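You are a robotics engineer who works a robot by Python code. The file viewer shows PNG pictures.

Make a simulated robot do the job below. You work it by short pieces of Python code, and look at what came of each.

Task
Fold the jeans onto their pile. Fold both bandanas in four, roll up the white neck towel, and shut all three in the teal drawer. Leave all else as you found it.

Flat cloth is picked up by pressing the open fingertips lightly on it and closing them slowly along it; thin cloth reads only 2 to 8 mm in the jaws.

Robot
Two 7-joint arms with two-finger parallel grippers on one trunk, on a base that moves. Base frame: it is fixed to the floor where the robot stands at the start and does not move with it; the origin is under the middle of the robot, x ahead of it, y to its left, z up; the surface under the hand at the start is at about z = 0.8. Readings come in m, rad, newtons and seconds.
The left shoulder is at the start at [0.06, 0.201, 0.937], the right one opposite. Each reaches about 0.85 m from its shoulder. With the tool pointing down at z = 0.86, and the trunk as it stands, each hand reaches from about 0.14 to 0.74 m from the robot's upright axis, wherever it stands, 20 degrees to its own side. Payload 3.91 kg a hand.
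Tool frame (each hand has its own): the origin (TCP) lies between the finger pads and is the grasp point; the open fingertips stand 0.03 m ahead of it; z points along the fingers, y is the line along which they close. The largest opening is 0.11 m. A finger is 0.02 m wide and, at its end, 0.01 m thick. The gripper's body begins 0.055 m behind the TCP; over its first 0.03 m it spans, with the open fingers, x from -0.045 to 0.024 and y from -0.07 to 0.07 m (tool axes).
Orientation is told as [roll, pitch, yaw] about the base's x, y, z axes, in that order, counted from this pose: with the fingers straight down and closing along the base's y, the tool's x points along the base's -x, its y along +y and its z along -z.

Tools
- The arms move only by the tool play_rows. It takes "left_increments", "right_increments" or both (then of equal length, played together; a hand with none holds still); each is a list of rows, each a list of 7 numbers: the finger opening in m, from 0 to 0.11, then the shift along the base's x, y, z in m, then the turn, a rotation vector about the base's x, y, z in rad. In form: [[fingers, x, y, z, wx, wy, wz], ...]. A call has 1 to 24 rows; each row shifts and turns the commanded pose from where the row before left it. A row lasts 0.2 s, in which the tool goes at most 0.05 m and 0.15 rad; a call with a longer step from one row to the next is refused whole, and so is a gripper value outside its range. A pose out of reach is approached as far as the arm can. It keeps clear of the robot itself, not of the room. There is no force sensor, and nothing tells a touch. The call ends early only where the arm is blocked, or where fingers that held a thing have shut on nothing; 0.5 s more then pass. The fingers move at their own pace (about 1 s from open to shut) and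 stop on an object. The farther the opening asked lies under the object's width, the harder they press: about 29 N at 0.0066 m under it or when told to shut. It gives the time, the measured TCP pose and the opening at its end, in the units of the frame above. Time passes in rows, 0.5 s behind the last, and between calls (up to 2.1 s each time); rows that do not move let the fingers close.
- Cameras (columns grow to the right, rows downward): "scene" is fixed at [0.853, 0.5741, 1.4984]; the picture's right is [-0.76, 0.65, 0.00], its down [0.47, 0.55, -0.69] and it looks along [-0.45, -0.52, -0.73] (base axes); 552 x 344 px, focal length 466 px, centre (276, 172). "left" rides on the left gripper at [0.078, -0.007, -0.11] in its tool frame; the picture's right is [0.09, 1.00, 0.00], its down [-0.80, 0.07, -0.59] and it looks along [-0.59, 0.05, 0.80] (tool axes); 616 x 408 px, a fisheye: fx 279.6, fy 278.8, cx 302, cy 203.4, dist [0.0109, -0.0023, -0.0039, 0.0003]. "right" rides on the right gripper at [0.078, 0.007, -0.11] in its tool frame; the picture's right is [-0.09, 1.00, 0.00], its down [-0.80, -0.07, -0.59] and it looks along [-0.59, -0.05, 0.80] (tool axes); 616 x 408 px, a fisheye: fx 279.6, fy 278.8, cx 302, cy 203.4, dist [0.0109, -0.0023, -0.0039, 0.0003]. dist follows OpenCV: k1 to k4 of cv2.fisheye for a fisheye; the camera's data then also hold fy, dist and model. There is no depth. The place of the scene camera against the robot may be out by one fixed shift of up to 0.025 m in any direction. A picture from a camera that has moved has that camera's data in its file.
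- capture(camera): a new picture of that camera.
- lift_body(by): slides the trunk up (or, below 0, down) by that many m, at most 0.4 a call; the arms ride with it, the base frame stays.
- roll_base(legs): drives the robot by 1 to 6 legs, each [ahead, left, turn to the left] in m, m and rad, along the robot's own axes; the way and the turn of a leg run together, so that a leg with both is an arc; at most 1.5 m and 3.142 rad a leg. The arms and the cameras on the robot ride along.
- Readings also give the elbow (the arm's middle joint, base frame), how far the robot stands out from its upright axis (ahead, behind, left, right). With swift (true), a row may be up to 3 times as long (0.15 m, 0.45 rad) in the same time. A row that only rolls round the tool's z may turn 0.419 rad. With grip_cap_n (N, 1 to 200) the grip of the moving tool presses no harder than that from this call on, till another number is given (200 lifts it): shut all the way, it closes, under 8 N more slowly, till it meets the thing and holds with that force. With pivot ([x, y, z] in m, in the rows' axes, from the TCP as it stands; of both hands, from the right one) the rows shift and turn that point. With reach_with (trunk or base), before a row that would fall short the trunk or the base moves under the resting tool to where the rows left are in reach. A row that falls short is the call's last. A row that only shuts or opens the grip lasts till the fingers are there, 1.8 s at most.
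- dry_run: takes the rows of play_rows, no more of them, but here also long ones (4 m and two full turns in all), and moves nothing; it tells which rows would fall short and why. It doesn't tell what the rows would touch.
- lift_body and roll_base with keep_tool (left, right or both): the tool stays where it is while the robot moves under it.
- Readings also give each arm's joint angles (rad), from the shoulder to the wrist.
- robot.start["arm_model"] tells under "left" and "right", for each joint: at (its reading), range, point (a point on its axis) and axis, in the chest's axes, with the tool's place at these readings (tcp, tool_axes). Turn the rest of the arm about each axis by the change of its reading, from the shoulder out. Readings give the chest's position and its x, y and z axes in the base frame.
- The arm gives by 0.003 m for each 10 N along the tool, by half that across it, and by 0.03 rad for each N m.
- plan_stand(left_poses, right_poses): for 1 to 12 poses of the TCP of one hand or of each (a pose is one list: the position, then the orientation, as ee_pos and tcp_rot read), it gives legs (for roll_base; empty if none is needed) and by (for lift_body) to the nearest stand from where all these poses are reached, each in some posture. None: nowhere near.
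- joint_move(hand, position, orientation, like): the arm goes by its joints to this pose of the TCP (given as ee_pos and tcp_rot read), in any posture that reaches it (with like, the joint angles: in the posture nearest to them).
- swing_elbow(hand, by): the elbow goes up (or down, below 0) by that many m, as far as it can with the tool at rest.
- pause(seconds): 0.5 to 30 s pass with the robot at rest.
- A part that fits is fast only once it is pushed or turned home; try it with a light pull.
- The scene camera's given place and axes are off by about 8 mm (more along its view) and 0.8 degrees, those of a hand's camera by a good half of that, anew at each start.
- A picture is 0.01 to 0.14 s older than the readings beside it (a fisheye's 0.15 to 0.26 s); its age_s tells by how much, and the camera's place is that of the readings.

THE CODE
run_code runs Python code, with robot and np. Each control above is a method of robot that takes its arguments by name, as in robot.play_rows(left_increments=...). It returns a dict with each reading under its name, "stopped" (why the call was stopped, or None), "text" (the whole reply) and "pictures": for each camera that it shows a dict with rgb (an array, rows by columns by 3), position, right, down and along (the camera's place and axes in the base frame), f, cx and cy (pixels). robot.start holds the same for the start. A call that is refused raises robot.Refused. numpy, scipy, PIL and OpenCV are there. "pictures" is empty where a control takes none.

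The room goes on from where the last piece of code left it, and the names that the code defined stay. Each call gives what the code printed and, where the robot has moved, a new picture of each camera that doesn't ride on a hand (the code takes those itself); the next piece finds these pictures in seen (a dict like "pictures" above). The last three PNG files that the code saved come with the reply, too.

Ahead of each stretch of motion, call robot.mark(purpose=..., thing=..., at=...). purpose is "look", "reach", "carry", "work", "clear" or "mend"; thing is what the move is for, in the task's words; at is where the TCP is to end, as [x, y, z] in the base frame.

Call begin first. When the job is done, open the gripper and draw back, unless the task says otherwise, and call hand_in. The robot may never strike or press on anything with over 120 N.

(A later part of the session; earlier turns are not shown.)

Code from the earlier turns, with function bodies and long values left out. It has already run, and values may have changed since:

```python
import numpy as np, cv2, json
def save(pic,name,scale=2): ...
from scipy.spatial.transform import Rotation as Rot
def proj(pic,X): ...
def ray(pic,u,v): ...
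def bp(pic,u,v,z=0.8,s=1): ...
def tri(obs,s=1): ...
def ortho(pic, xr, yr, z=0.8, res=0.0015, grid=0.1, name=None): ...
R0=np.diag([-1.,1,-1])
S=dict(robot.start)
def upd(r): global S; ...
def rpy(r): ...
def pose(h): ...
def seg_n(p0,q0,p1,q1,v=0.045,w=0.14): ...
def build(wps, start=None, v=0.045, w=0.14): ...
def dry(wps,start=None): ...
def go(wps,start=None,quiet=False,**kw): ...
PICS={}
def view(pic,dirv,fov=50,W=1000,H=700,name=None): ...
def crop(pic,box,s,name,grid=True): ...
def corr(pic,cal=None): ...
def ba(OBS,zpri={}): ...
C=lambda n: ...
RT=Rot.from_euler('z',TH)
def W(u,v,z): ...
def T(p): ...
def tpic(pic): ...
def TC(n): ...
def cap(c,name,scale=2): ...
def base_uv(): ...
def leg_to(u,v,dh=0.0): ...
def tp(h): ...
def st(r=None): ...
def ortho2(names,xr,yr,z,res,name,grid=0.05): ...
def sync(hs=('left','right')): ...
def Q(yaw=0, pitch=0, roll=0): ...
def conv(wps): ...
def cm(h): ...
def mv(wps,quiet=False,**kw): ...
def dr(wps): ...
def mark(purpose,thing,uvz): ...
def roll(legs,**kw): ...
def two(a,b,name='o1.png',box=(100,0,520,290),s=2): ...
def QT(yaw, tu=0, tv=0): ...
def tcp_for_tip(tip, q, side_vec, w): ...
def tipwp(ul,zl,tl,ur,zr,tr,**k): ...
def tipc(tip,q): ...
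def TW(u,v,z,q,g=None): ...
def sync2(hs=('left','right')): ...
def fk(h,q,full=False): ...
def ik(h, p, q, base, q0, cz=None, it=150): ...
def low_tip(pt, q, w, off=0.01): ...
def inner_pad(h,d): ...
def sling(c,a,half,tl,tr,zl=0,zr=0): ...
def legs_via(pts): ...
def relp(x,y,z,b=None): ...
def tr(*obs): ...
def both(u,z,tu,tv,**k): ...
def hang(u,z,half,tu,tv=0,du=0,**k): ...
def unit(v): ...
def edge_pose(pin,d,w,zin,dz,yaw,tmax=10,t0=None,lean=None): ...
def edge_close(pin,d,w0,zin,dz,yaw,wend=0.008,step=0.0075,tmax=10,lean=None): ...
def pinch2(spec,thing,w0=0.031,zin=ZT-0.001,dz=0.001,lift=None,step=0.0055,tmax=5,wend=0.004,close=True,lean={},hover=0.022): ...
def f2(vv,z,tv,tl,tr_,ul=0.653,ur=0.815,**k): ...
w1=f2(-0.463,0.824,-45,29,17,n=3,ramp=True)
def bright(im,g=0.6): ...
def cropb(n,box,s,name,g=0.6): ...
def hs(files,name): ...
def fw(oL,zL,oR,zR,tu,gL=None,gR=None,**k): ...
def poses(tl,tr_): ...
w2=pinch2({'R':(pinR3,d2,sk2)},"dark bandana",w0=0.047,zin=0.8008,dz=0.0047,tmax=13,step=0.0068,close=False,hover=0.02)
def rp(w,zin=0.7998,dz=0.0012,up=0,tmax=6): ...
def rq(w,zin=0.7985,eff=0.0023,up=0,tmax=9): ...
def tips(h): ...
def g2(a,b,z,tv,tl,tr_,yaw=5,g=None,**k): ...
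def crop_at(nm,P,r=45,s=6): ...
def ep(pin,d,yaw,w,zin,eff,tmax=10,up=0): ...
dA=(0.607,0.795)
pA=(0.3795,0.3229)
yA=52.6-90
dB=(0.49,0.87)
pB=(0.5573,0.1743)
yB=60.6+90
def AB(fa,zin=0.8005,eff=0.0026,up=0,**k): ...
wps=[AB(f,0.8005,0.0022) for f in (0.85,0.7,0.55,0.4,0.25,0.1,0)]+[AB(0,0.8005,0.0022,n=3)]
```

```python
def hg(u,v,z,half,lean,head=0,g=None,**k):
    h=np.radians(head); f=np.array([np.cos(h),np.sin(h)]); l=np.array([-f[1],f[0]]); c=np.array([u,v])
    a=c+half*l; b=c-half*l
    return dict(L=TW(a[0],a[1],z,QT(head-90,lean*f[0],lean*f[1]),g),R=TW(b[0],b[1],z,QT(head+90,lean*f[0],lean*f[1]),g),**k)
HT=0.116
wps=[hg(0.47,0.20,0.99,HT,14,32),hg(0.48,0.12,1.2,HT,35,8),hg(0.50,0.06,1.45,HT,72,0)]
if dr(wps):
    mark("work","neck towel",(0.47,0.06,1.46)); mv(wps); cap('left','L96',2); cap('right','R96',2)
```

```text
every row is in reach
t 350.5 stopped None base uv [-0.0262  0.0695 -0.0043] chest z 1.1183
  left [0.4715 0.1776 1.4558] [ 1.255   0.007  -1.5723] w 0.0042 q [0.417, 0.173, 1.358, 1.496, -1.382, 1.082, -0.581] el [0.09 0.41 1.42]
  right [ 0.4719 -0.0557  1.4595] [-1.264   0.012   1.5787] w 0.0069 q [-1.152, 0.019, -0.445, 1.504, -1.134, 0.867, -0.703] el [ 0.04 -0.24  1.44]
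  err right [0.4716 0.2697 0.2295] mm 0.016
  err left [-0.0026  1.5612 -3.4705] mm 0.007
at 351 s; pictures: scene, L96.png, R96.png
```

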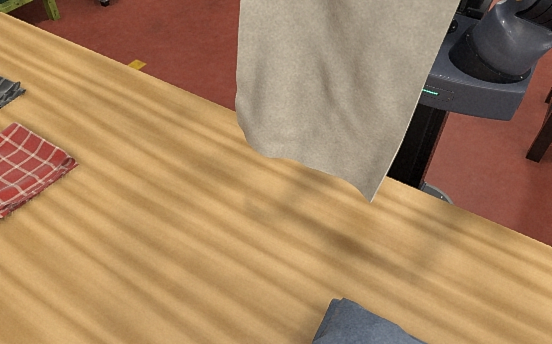

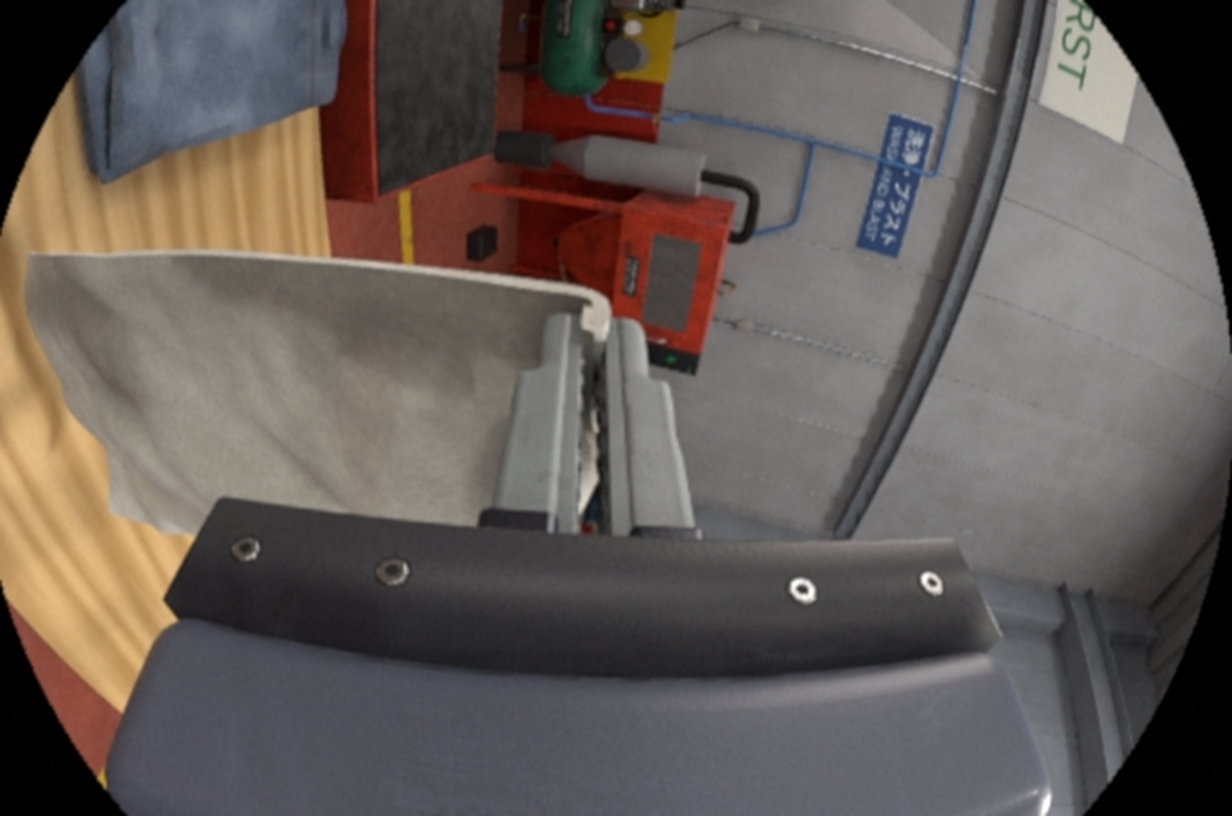

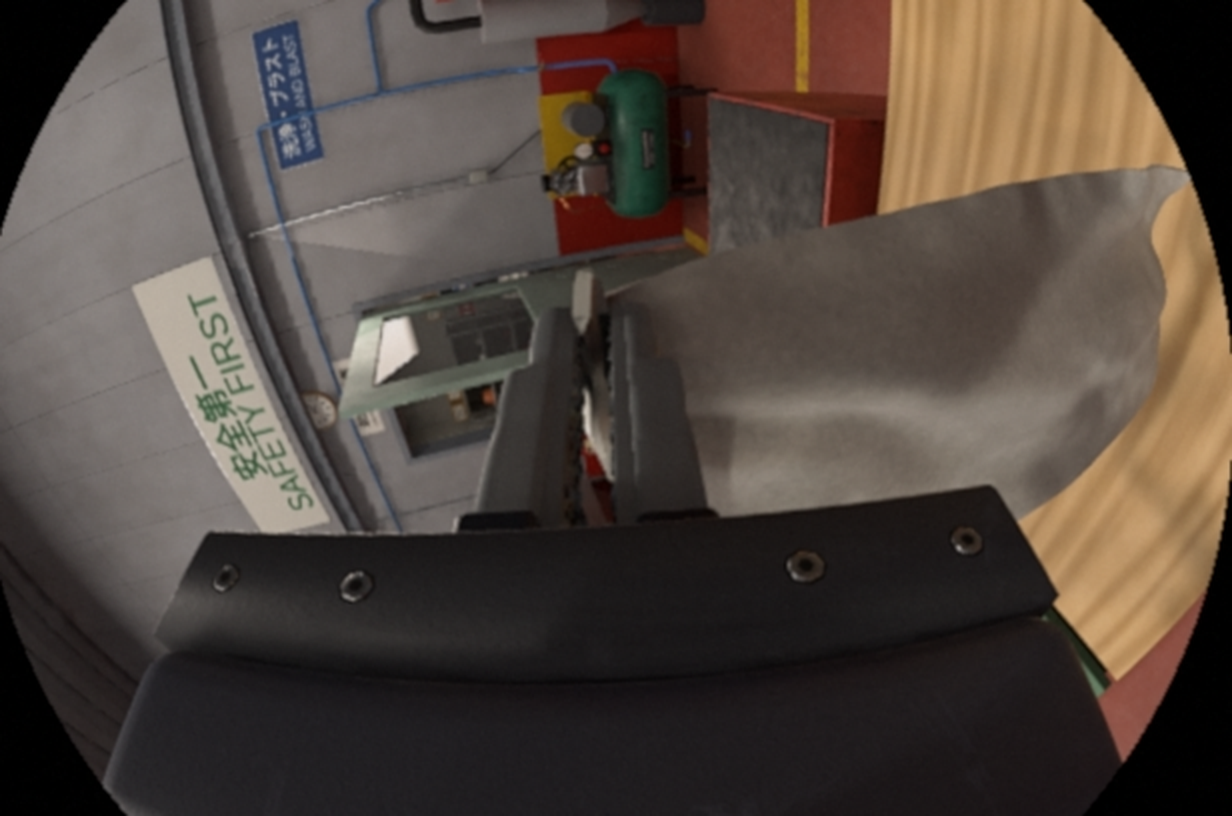

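```python
cap('scene','S96',0)
print(tr(('S96',372,201),('L96',29/2,254/2)),tr(('S96',237,112),('R96',1190/2,178/2)),tr(('S96',247,148),('R96',1190/2,178/2)))
crop(PICS['S96'],(200,60,440,230),4,'a.png'); cropb('R96',(520,60,616,200),6,'b.png',g=0.8)
```

```text
(array([0.5175, 0.1535, 0.9389]), array([0.0013, 0.0013])) (array([ 0.5075, -0.1034,  0.9977]), array([0.0034, 0.0034])) (array([ 0.5197, -0.09  ,  0.9313]), array([0.0076, 0.0076]))
at 353 s; pictures: a.png, b.png
```

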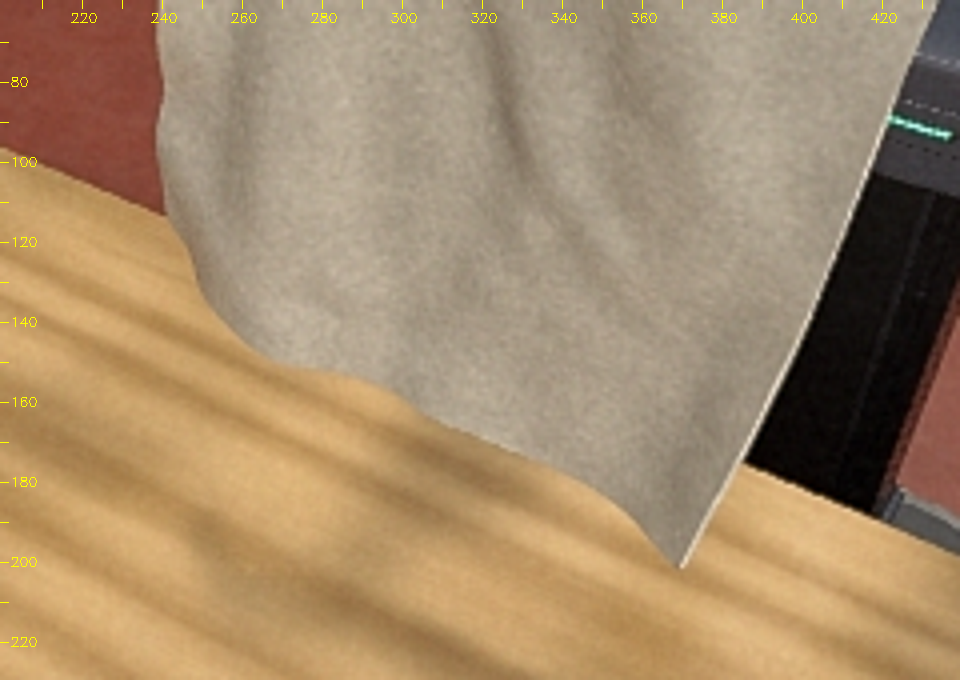

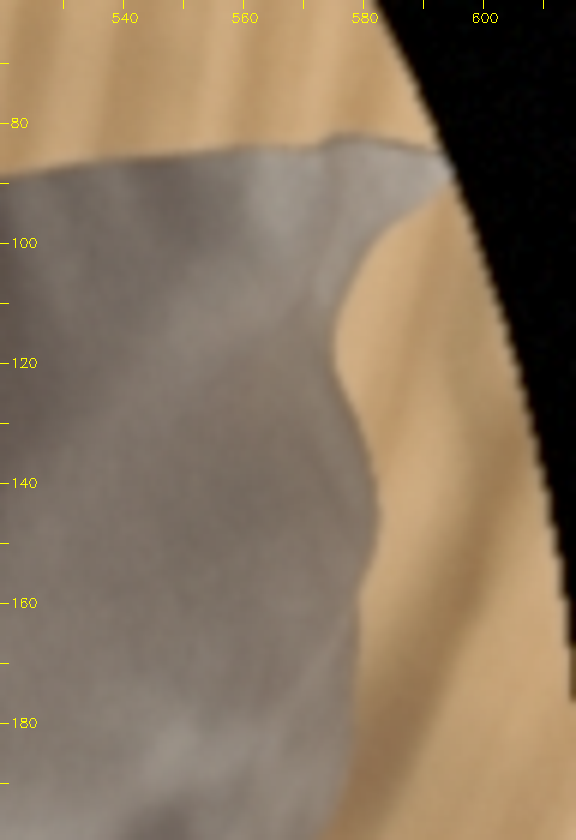

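```python
VT=-0.11
mark("carry","neck towel",(0.89,VT,1.32))
roll([leg_to(0.10,VT)])
HT=0.1165
w1=[hg(0.78,VT,1.385,HT,76,v=0.04),hg(0.915,VT,1.335,HT,76,v=0.03)]
w2=[hg(0.895,VT,1.285,HT,70,v=0.025),hg(0.79,VT,1.17,HT,55,v=0.035),hg(0.62,VT,1.0,HT,32,v=0.04),hg(0.47,VT,0.885,HT,12,v=0.04),hg(0.405,VT,0.85,HT,0,v=0.03)]
if dr(w1+w2):
    mv(w1)
    mark("work","neck towel",(0.405,VT,0.88)); mv(w2); cap('left','L97',0); cap('right','R97',0); two('L97','R97',box=(60,0,560,290))
    cap('scene','S97',0); ortho(TC('S97'),(0.32,0.98),(-0.35,0.15),0.803,0.001,0.05,'o.png')
```

```text
t 355.6 stopped None base uv [ 0.1001 -0.1115  0.0047] chest z 1.1183
  left [ 0.5967 -0.002   1.4559] [ 1.253   0.007  -1.5663] w 0.0042 q [0.412, 0.175, 1.356, 1.494, -1.384, 1.086, -0.581] el [0.21 0.23 1.42]
  right [ 0.599 -0.235  1.459] [-1.264   0.012   1.5837] w 0.0069 q [-1.15, 0.019, -0.447, 1.504, -1.133, 0.866, -0.703] el [ 0.16 -0.42  1.44]
Traceback (most recent call last):
  File "code131", line 5, in <module>
    w1=[hg(0.78,VT,1.385,HT,76,v=0.04),hg(0.915,VT,1.335,HT,76,v=0.03)]
        ~~^^^^^^^^^^^^^^^^^^^^^^^^^^^^
TypeError: hg() got multiple values for argument 'v'
at 356 s; pictures: scene
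```

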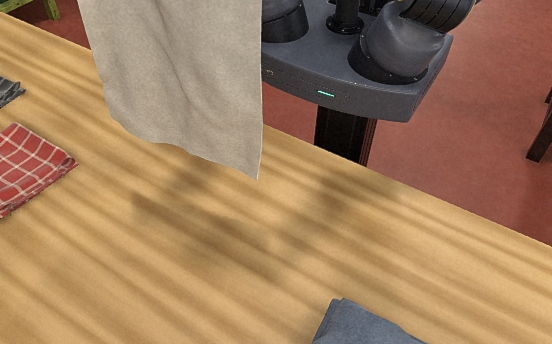

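```python
def hg(u,vv,z,half,lean,head=0,g=None,**k):
    h=np.radians(head); f=np.array([np.cos(h),np.sin(h)]); l=np.array([-f[1],f[0]]); c=np.array([u,vv])
    a=c+half*l; b=c-half*l
    return dict(L=TW(a[0],a[1],z,QT(head-90,lean*f[0],lean*f[1]),g),R=TW(b[0],b[1],z,QT(head+90,lean*f[0],lean*f[1]),g),**k)
w1=[hg(0.78,VT,1.385,HT,76,v=0.04),hg(0.915,VT,1.335,HT,76,v=0.03)]
w2=[hg(0.895,VT,1.285,HT,70,v=0.025),hg(0.79,VT,1.17,HT,55,v=0.035),hg(0.62,VT,1.0,HT,32,v=0.04),hg(0.47,VT,0.885,HT,12,v=0.04),hg(0.405,VT,0.85,HT,0,v=0.03)]
if dr(w1+w2):
    mv(w1)
    mark("work","neck towel",(0.405,VT,0.88)); mv(w2); cap('left','L97',0); cap('right','R97',0); two('L97','R97',box=(60,0,560,290))
    cap('scene','S97',0); ortho(TC('S97'),(0.32,0.98),(-0.35,0.15),0.803,0.001,0.05,'o.png')
```

```text
every row is in reach
t 360.5 stopped None base uv [ 0.1001 -0.1115  0.0047] chest z 1.1175
  left [0.8835 0.0086 1.3391] [ 1.326   0.007  -1.5723] w 0.0042 q [0.038, 0.925, 0.988, 0.838, -1.888, 0.771, -0.724] el [0.43 0.17 1.3 ]
  right [ 0.8848 -0.2254  1.3432] [-1.333   0.014   1.5817] w 0.0069 q [-0.431, 0.785, -0.269, 0.833, -0.805, 0.363, -0.911] el [ 0.38 -0.3   1.38]
  err right [-1.1268  1.1369  0.9423] mm 0.019
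  err left [-2.4179  2.1304 -3.1577] mm 0.007
t 366.3 stopped None base uv [ 0.1001 -0.1115  0.0047] chest z 1.1185
  left [0.4038 0.0088 0.877 ] [-0.003  -0.002  -1.5753] w 0.004 q [0.482, 1.019, 0.852, 2.327, -1.55, 1.044, 0.038] el [0.41 0.28 1.24]
  right [ 0.4048 -0.2249  0.8808] [-0.007  -0.005   1.5797] w 0.0065 q [-0.506, 0.75, -0.255, 2.334, -0.745, 0.232, -0.529] el [ 0.36 -0.29  1.39]
  err right [-0.185   1.5866  0.8   ] mm 0.012
  err left [-1.1622  2.2614 -3.    ] mm 0.006
at 366 s; pictures: scene, o1.png, o.png
```

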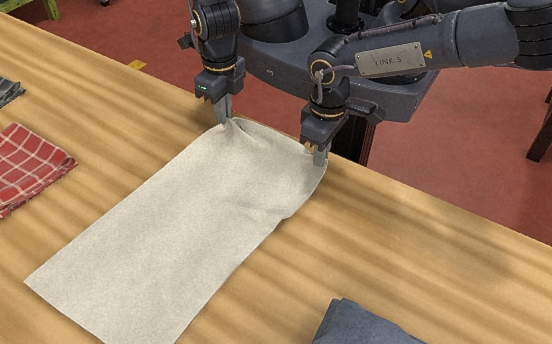

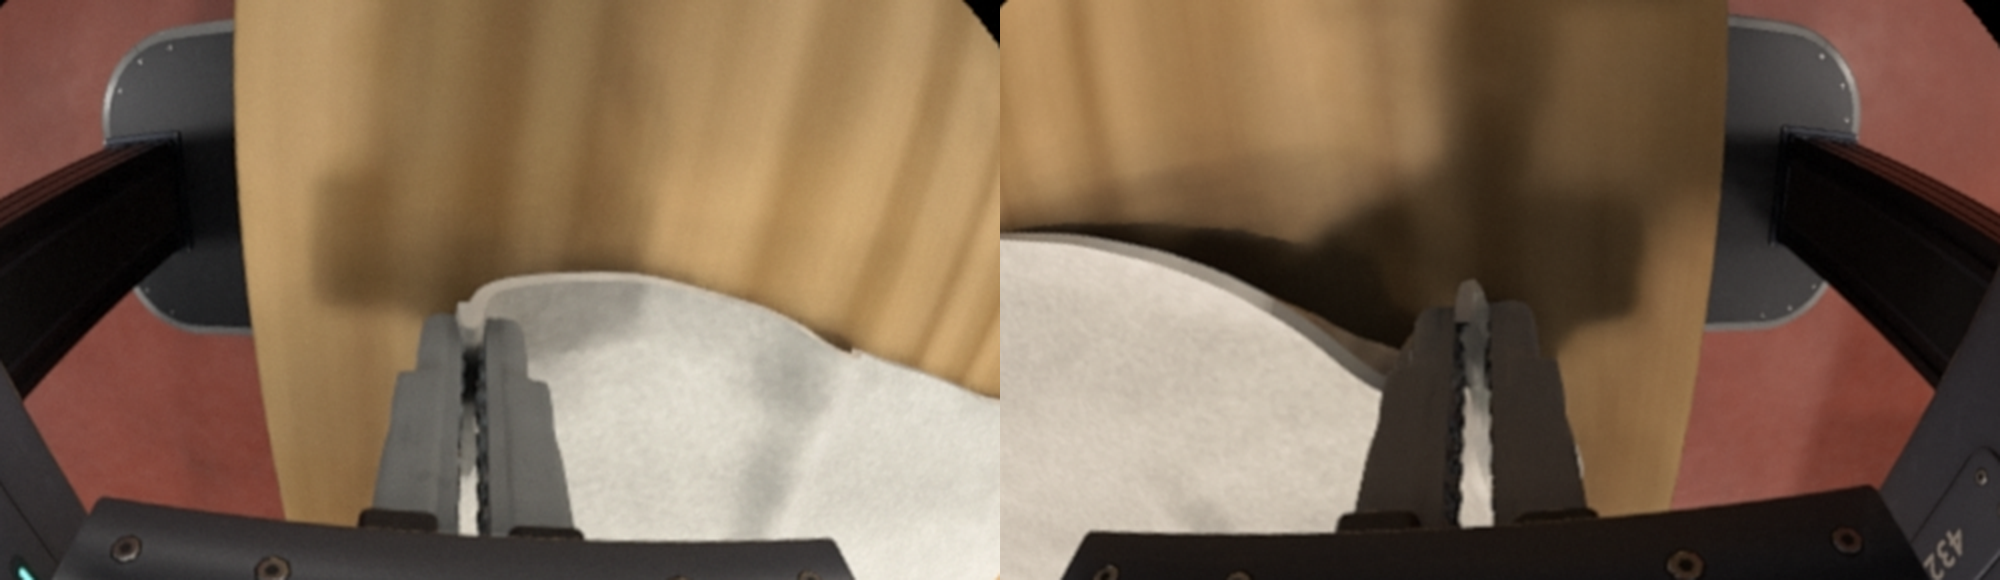

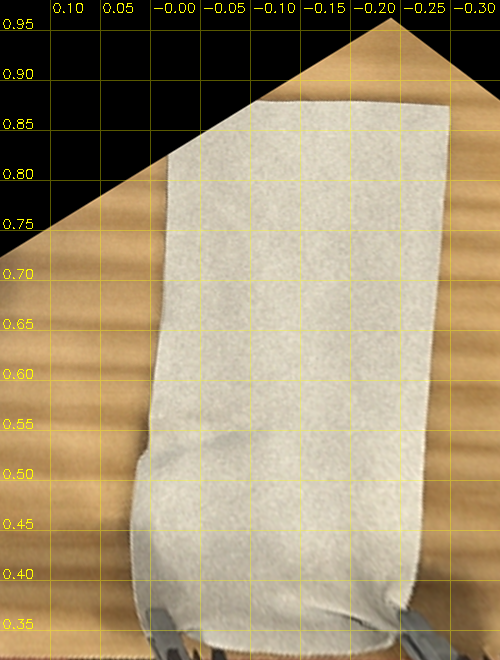

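```python
crop(PICS['S97'],(170,80,350,240),6,'a.png')
print([T(bp(C('S97'),x,y,0.803)).round(3) for x,y in ((24,281),(100,217),(180,152),(177,342),(230,280),(280,220))])
```

```text
[array([ 0.873, -0.297,  0.803]), array([ 0.709, -0.288,  0.803]), array([ 0.494, -0.272,  0.803]), array([ 0.821, -0.014,  0.803]), array([ 0.691, -0.006,  0.803]), array([0.537, 0.001, 0.803])]
at 366 s; pictures: a.png
```

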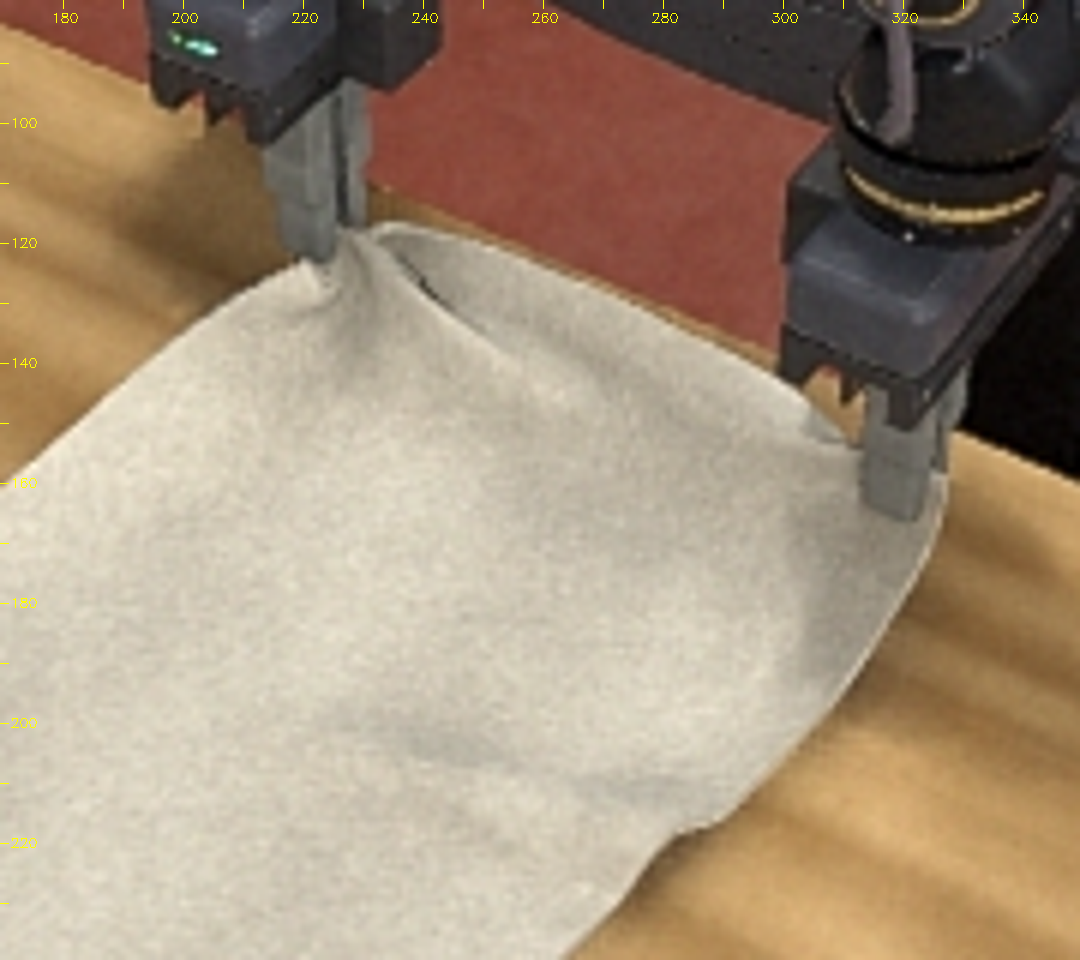

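```python
HD=-3.0; HT=0.1215; VT=-0.119
wps=[hg(0.435,VT,0.872,HT,-22,HD),hg(0.468,VT-0.002,0.858,HT,-44,HD,v=0.02),hg(0.458,VT-0.002,0.828,HT,-52,HD,v=0.015)]
if dr(wps):
    mark("work","neck towel",(0.48,VT,0.846)); mv(wps); cap('left','L98',0); cap('right','R98',0); two('L98','R98',box=(60,0,560,290))
    cap('scene','S98',0); crop(PICS['S98'],(150,80,350,260),5,'a.png')
```

```text
every row is in reach
t 369.3 stopped None base uv [ 0.1001 -0.1115  0.0047] chest z 1.1184
  left [0.4874 0.0008 0.8442] [-0.909  -0.005  -1.6263] w 0.004 q [0.354, 1.471, 0.773, 1.302, -0.81, 1.759, -0.812] el [0.47 0.21 1.11]
  right [ 0.4746 -0.2422  0.847 ] [ 0.897  -0.012   1.5207] w 0.0065 q [0.072, 1.218, 0.129, 1.414, -0.265, 1.445, -1.157] el [ 0.48 -0.37  1.22]
  err right [-0.677   1.3672  0.5302] mm 0.016
  err left [-0.6078  1.726  -2.2698] mm 0.006
at 369 s; pictures: scene, o1.png, a.png
```

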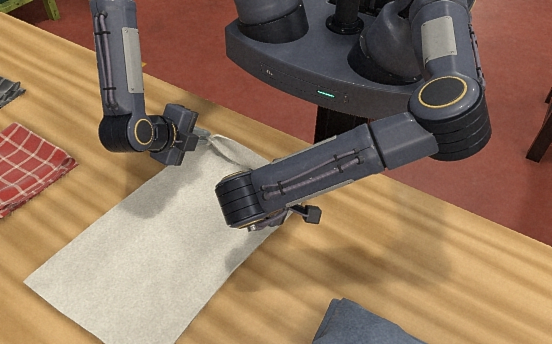

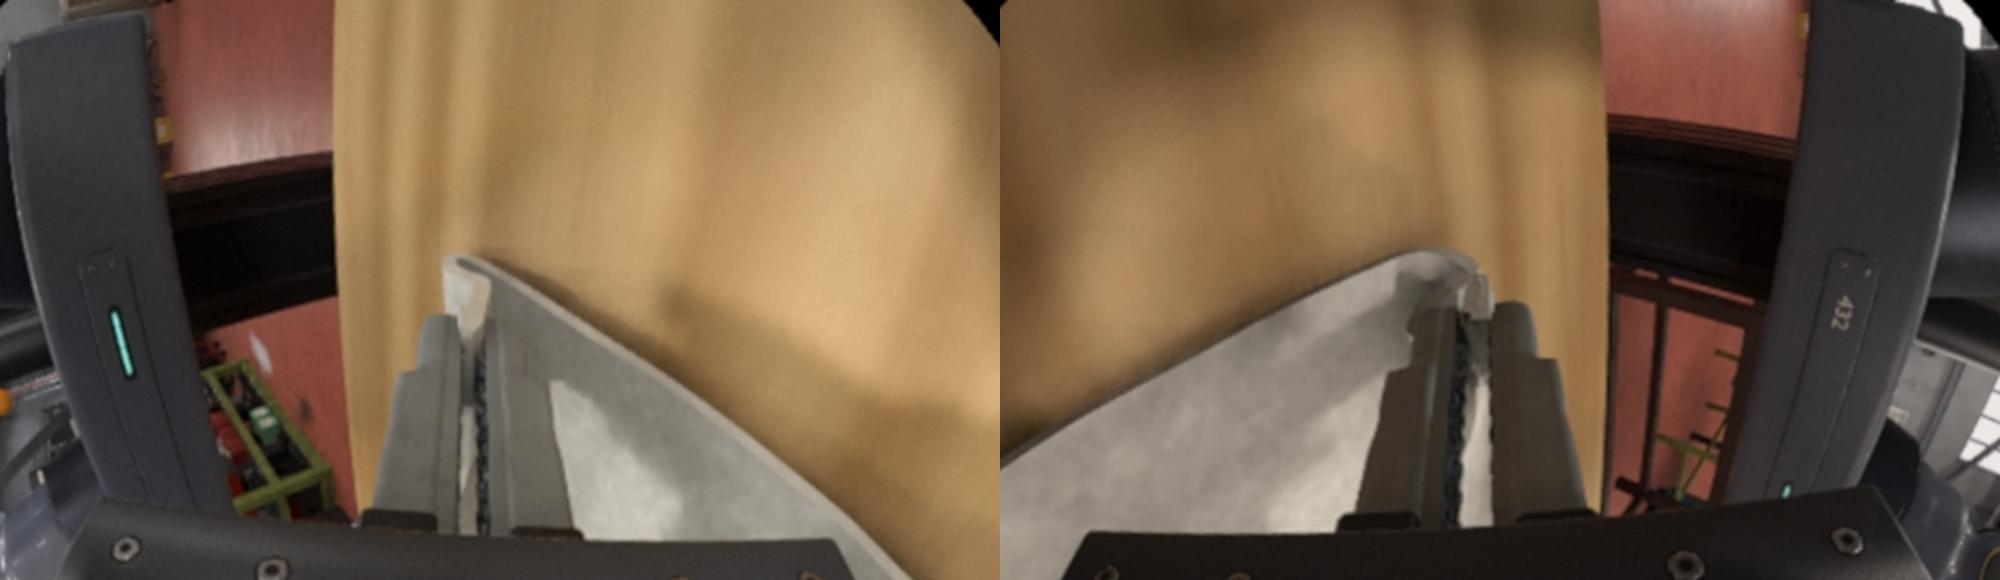

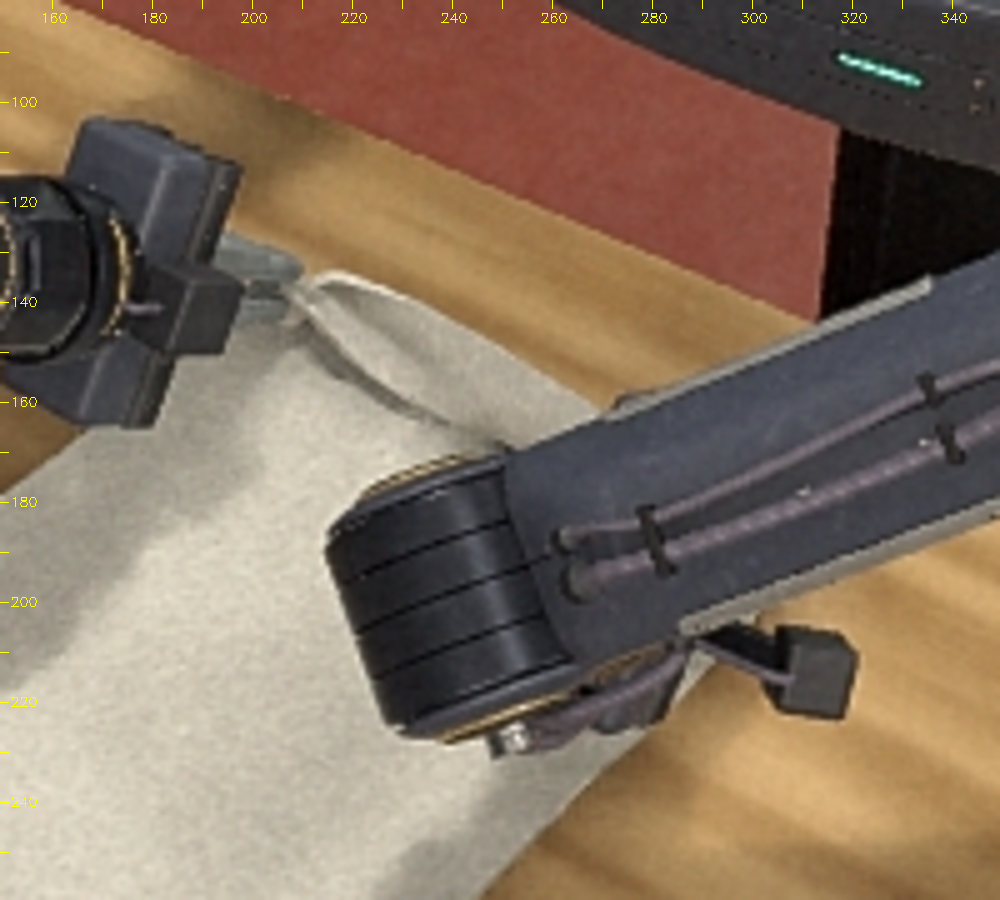

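```python
w=hg(0.478,VT-0.003,0.824,HT,-52,HD,v=0.012)
def oneh(w,k,**kw): return dict({k:w[k]},**kw)
wps=[w,oneh(hg(0.482,VT-0.003,0.828,HT,-52,HD,0.024),'L',n=3),oneh(hg(0.52,VT-0.005,0.834,HT,-50,HD,0.024),'L',n=2),oneh(hg(0.50,VT-0.003,0.875,0.09,-20,HD,0.06),'L')]
if dr(wps):
    mark("work","neck towel",(0.51,-0.03,0.90)); mv(wps); cap('left','L99',2); cap('right','R99',0)
    cap('scene','S99',0); crop(PICS['S99'],(150,80,350,260),5,'a.png')
```

```text
every row is in reach
t 372.1 stopped None base uv [ 0.1001 -0.1115  0.0047] chest z 1.1177
  left [ 0.5132 -0.0318  0.9012] [-0.349  -0.002  -1.6293] w 0.0601 q [0.274, 1.134, 0.798, 1.656, -0.951, 1.335, -0.621] el [0.45 0.22 1.22]
  right [ 0.4943 -0.2436  0.8429] [ 0.897  -0.012   1.5207] w 0.0065 q [0.072, 1.257, 0.127, 1.316, -0.267, 1.503, -1.175] el [ 0.48 -0.37  1.21]
  err right [-0.9864  0.9211  0.4302] mm 0.016
  err left [-1.7559  0.8722 -1.9908] mm 0.007
at 372 s; pictures: scene, L99.png, a.png
```

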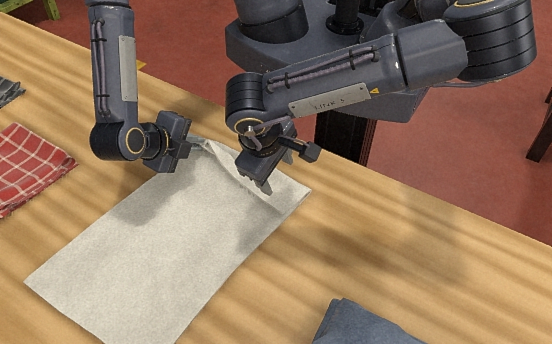

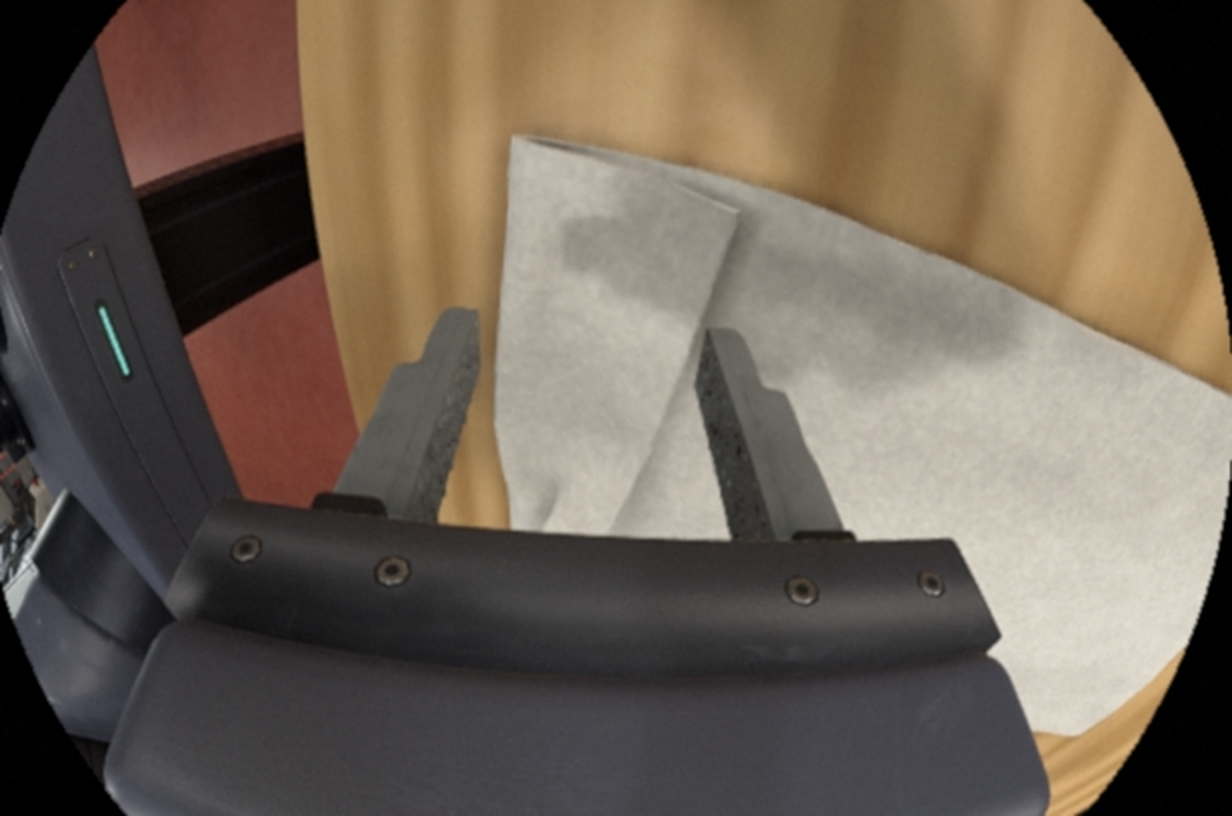

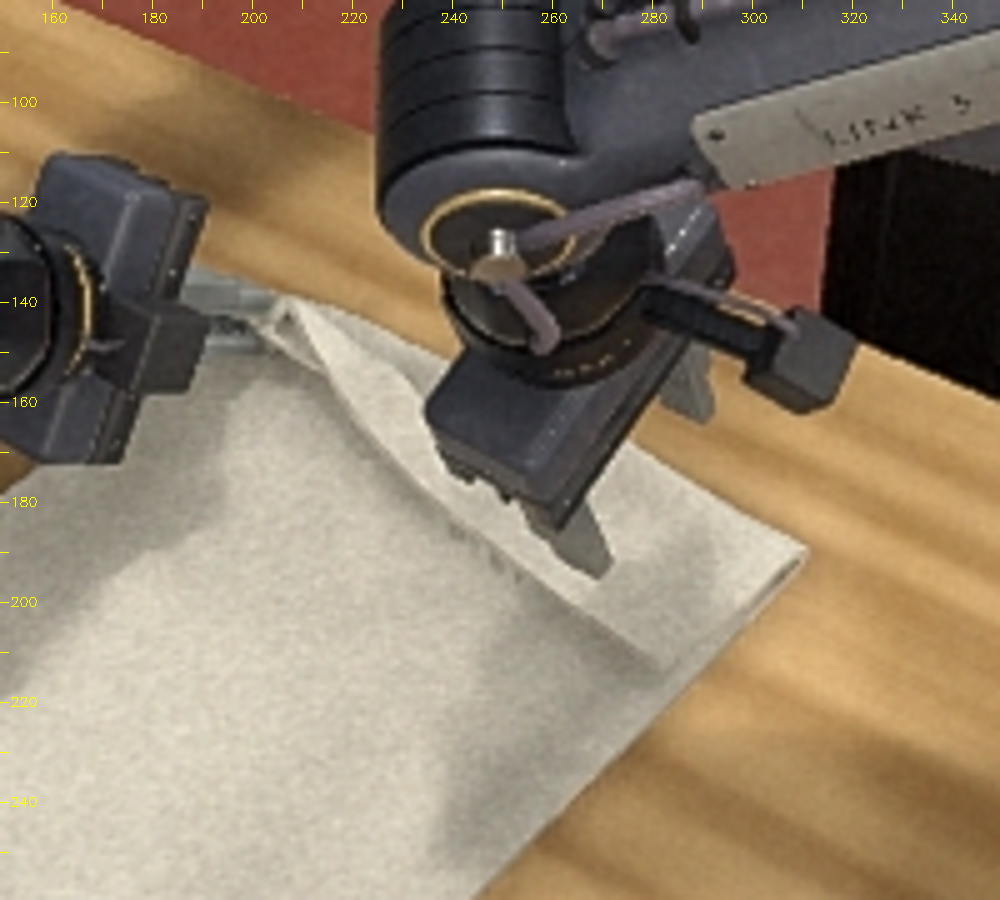

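```python
wps=[oneh(hg(0.492,VT-0.004,0.826,HT,-52,HD),'R',n=1),oneh(hg(0.497,VT-0.004,0.829,HT,-52,HD,0.026),'R',n=3),oneh(hg(0.54,VT-0.007,0.834,HT,-50,HD,0.026),'R',n=2),oneh(hg(0.50,VT-0.012,0.875,0.085,-20,HD,0.06),'R')]
if dr(wps):
    mark("work","neck towel",(0.51,-0.21,0.90)); mv(wps); cap('left','L100',0); cap('right','R100',2)
    cap('scene','S100',0); crop(PICS['S100'],(150,80,350,260),5,'a.png')
    ortho2(['L100','R100'],[(0.38,0.62),(0.38,0.62)],[(-0.16,0.06),(-0.32,-0.10)],0.808,0.0004,'o.png',grid=0.02)
```

```text
every row is in reach
t 374.5 stopped None base uv [ 0.1001 -0.1115  0.0047] chest z 1.1177
  left [ 0.5136 -0.0314  0.901 ] [-0.353  -0.004  -1.6293] w 0.0601 q [0.276, 1.138, 0.798, 1.651, -0.949, 1.339, -0.625] el [0.45 0.22 1.22]
  right [ 0.5043 -0.2151  0.9041] [ 0.34   -0.007   1.5277] w 0.0596 q [-0.094, 0.869, 0.129, 1.742, -0.401, 0.986, -0.969] el [ 0.42 -0.36  1.33]
  err right [-1.4518  1.3454  0.9092] mm 0.015
at 374 s; pictures: scene, R100.png, a.png, o.png
```

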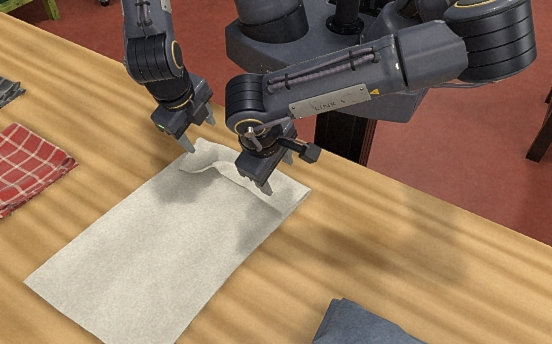

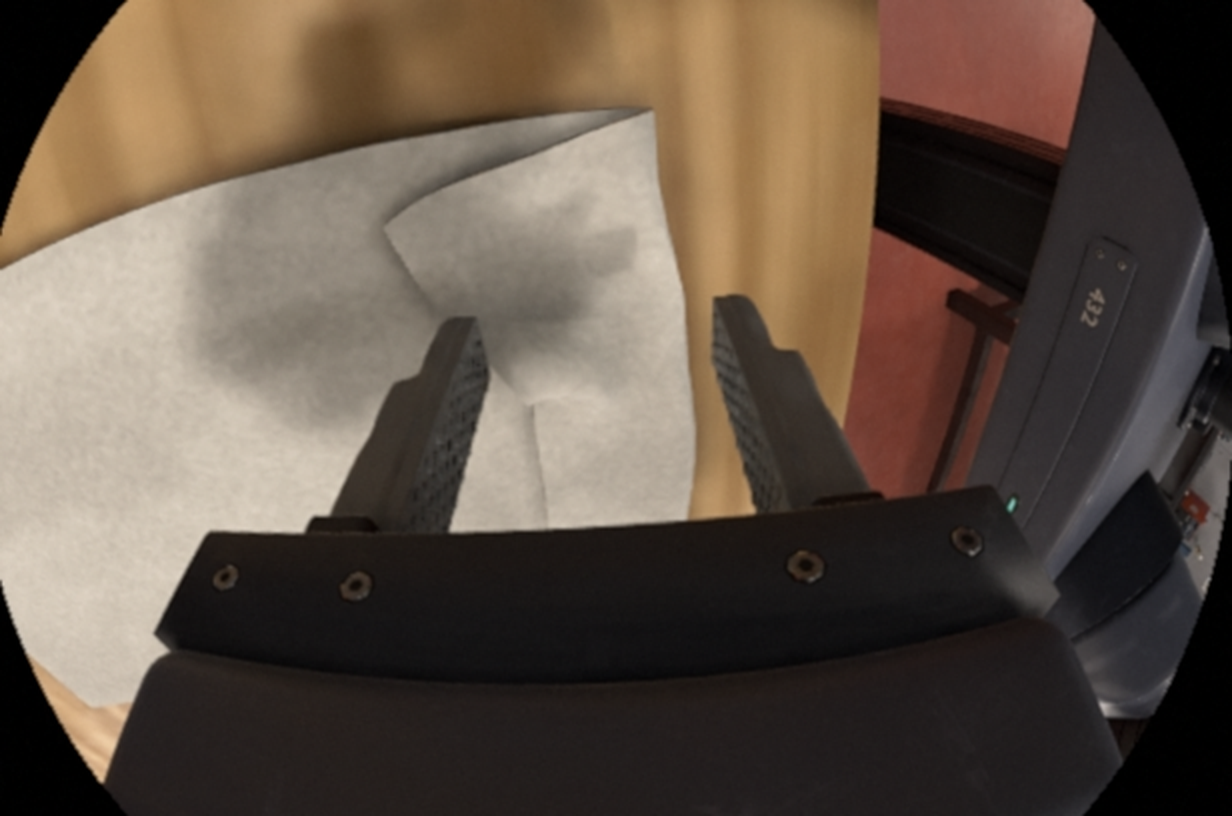

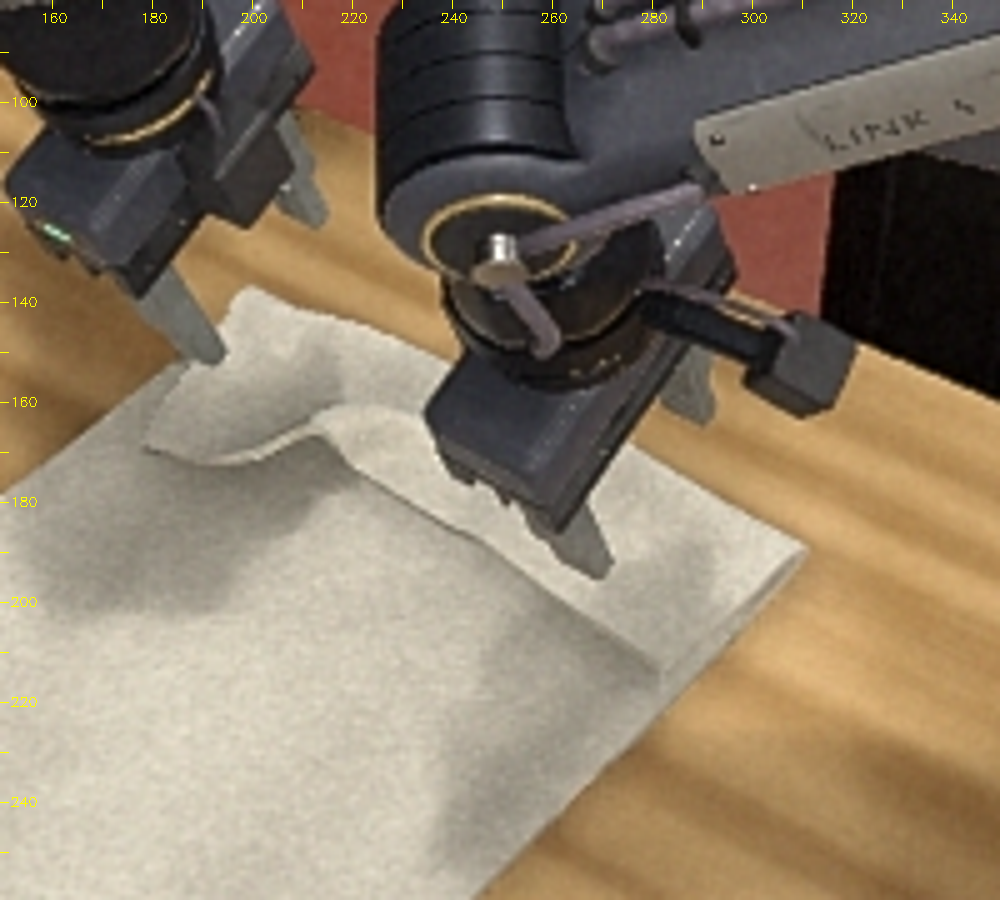

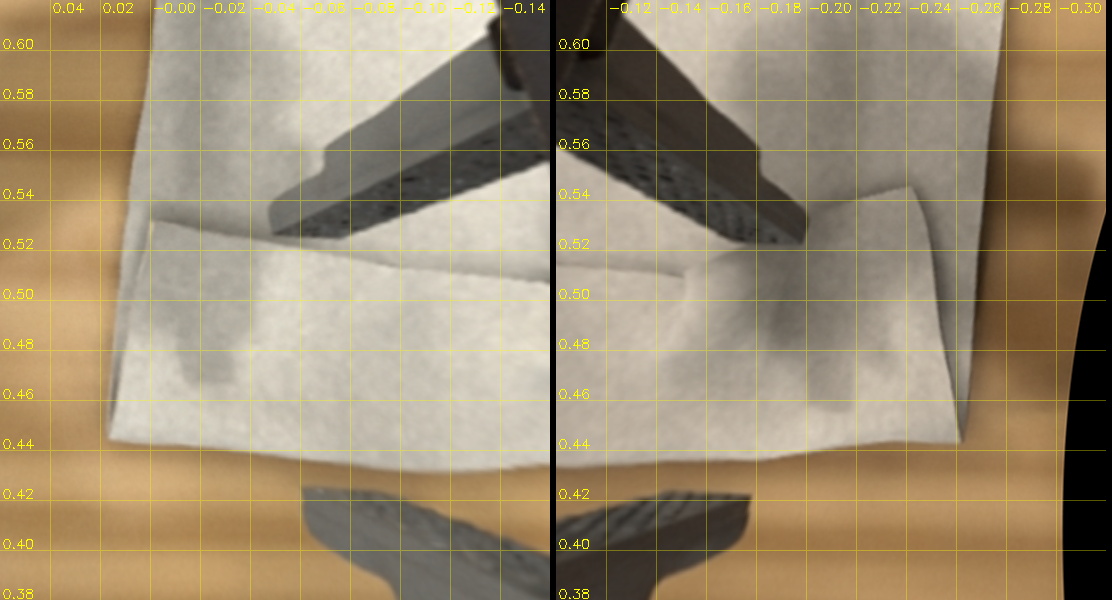

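```python
BIAS={'L':[np.zeros(3),Rot.identity()],'R':[np.zeros(3),Rot.identity()]}
HN={'L':'left','R':'right'}
def setbias():
    for k,h in HN.items():
        p,q=pose(h); BIAS[k]=[T(p)-cm(h)[0],(RT.inv()*q)*cm(h)[1].inv()]
VG={'L':-0.043,'R':-0.203}; HD=-1.0
def RP(k,u,z,lean,w,g=None,at='rear'):
    h=np.radians(HD); f=np.array([np.cos(h),np.sin(h),0]); a=np.radians(lean)
    q=QT(HD+(-90 if k=='L' else 90),lean*f[0],lean*f[1]); c=f*np.cos(a)+np.array([0,0,np.sin(a)])
    s={'rear':0.5,'mid':0,'front':-0.5}[at]
    p=tipc(np.array([u,VG[k],z])+s*w*c,q)
    return (p-BIAS[k][0],BIAS[k][1].inv()*q,w if g is None else g)
def RR(u,z,lean,w,g=None,at='rear',du=0,**k): return dict(L=RP('L',u+du,z,lean,w,g,at),R=RP('R',u-du,z,lean,w,g,at),**k)
def show_tips():
    for h in ('left','right'):
        p,q=pose(h); M=q.as_matrix()@R0; w=S[h+'_width']; y=M[:,1]*np.sign((RT.inv().apply(M[:,1]))[0])
        print(h,'w',w,'rear',T(p+0.03*M[:,2]-w/2*y).round(4),'front',T(p+0.03*M[:,2]+w/2*y).round(4))
def look(n,box=(150,80,350,260)):
    cap('left','L%d'%n,0); cap('right','R%d'%n,0); two('L%d'%n,'R%d'%n,box=(110,20,500,280)); cap('scene','S%d'%n,0); crop(PICS['S%d'%n],box,5,'a.png')
setbias(); print(BIAS['L'][0],BIAS['R'][0],BIAS['L'][1].as_rotvec(),BIAS['R'][1].as_rotvec())
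wps=[RR(0.432,0.835,1.2,0.104)]
if dr(wps+[RR(0.432,0.802,1.2,0.104)]):
    mark("reach","neck towel",(0.484,-0.123,0.833)); mv(wps); setbias()
    mv([RR(0.432,0.8022,1.1,0.104,n=3)]); show_tips(); look(101)
```

```text
[-0.0013  0.0012 -0.0022] [-0.0015  0.0013  0.0009] [-0.0038  0.0041 -0.0062] [ 0.0066 -0.0094  0.0092]
every row is in reach
t 375.6 stopped None base uv [ 0.1001 -0.1115  0.0047] chest z 1.1179
  left [ 0.484  -0.0437  0.8666] [ 0.021   0.004  -1.5873] w 0.1042 q [0.216, 1.056, 0.686, 2.014, -1.395, 0.956, -0.12] el [0.45 0.21 1.25]
  right [ 0.4852 -0.2042  0.8657] [-0.019  -0.003   1.5557] w 0.1042 q [-0.353, 0.853, -0.113, 2.051, -0.696, 0.403, -0.618] el [ 0.4  -0.3   1.36]
  err right [0.4288 1.0322 0.5268] mm 0.017
  err left [-0.6776  1.4664 -1.6732] mm 0.007
t 376.7 stopped None base uv [ 0.1001 -0.1115  0.0047] chest z 1.1181
  left [ 0.4832 -0.0438  0.8333] [ 0.021   0.004  -1.5873] w 0.1042 q [0.204, 1.133, 0.614, 1.993, -1.485, 0.908, -0.072] el [0.46 0.2  1.23]
  right [ 0.4825 -0.2039  0.8346] [-0.026   0.004   1.5557] w 0.1042 q [-0.389, 0.956, -0.185, 2.04, -0.735, 0.298, -0.56] el [ 0.42 -0.28  1.34]
  err right [-0.4936  1.0254  1.9341] mm 0.021
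  err left [-0.8909  1.5333 -1.5659] mm 0.006
left w 0.1042 rear [ 0.4317 -0.0429  0.8022] front [ 0.5359 -0.0446  0.8044]
right w 0.1042 rear [ 0.4312 -0.2033  0.8033] front [ 0.5353 -0.2048  0.806 ]
at 377 s; pictures: scene, o1.png, a.png
```

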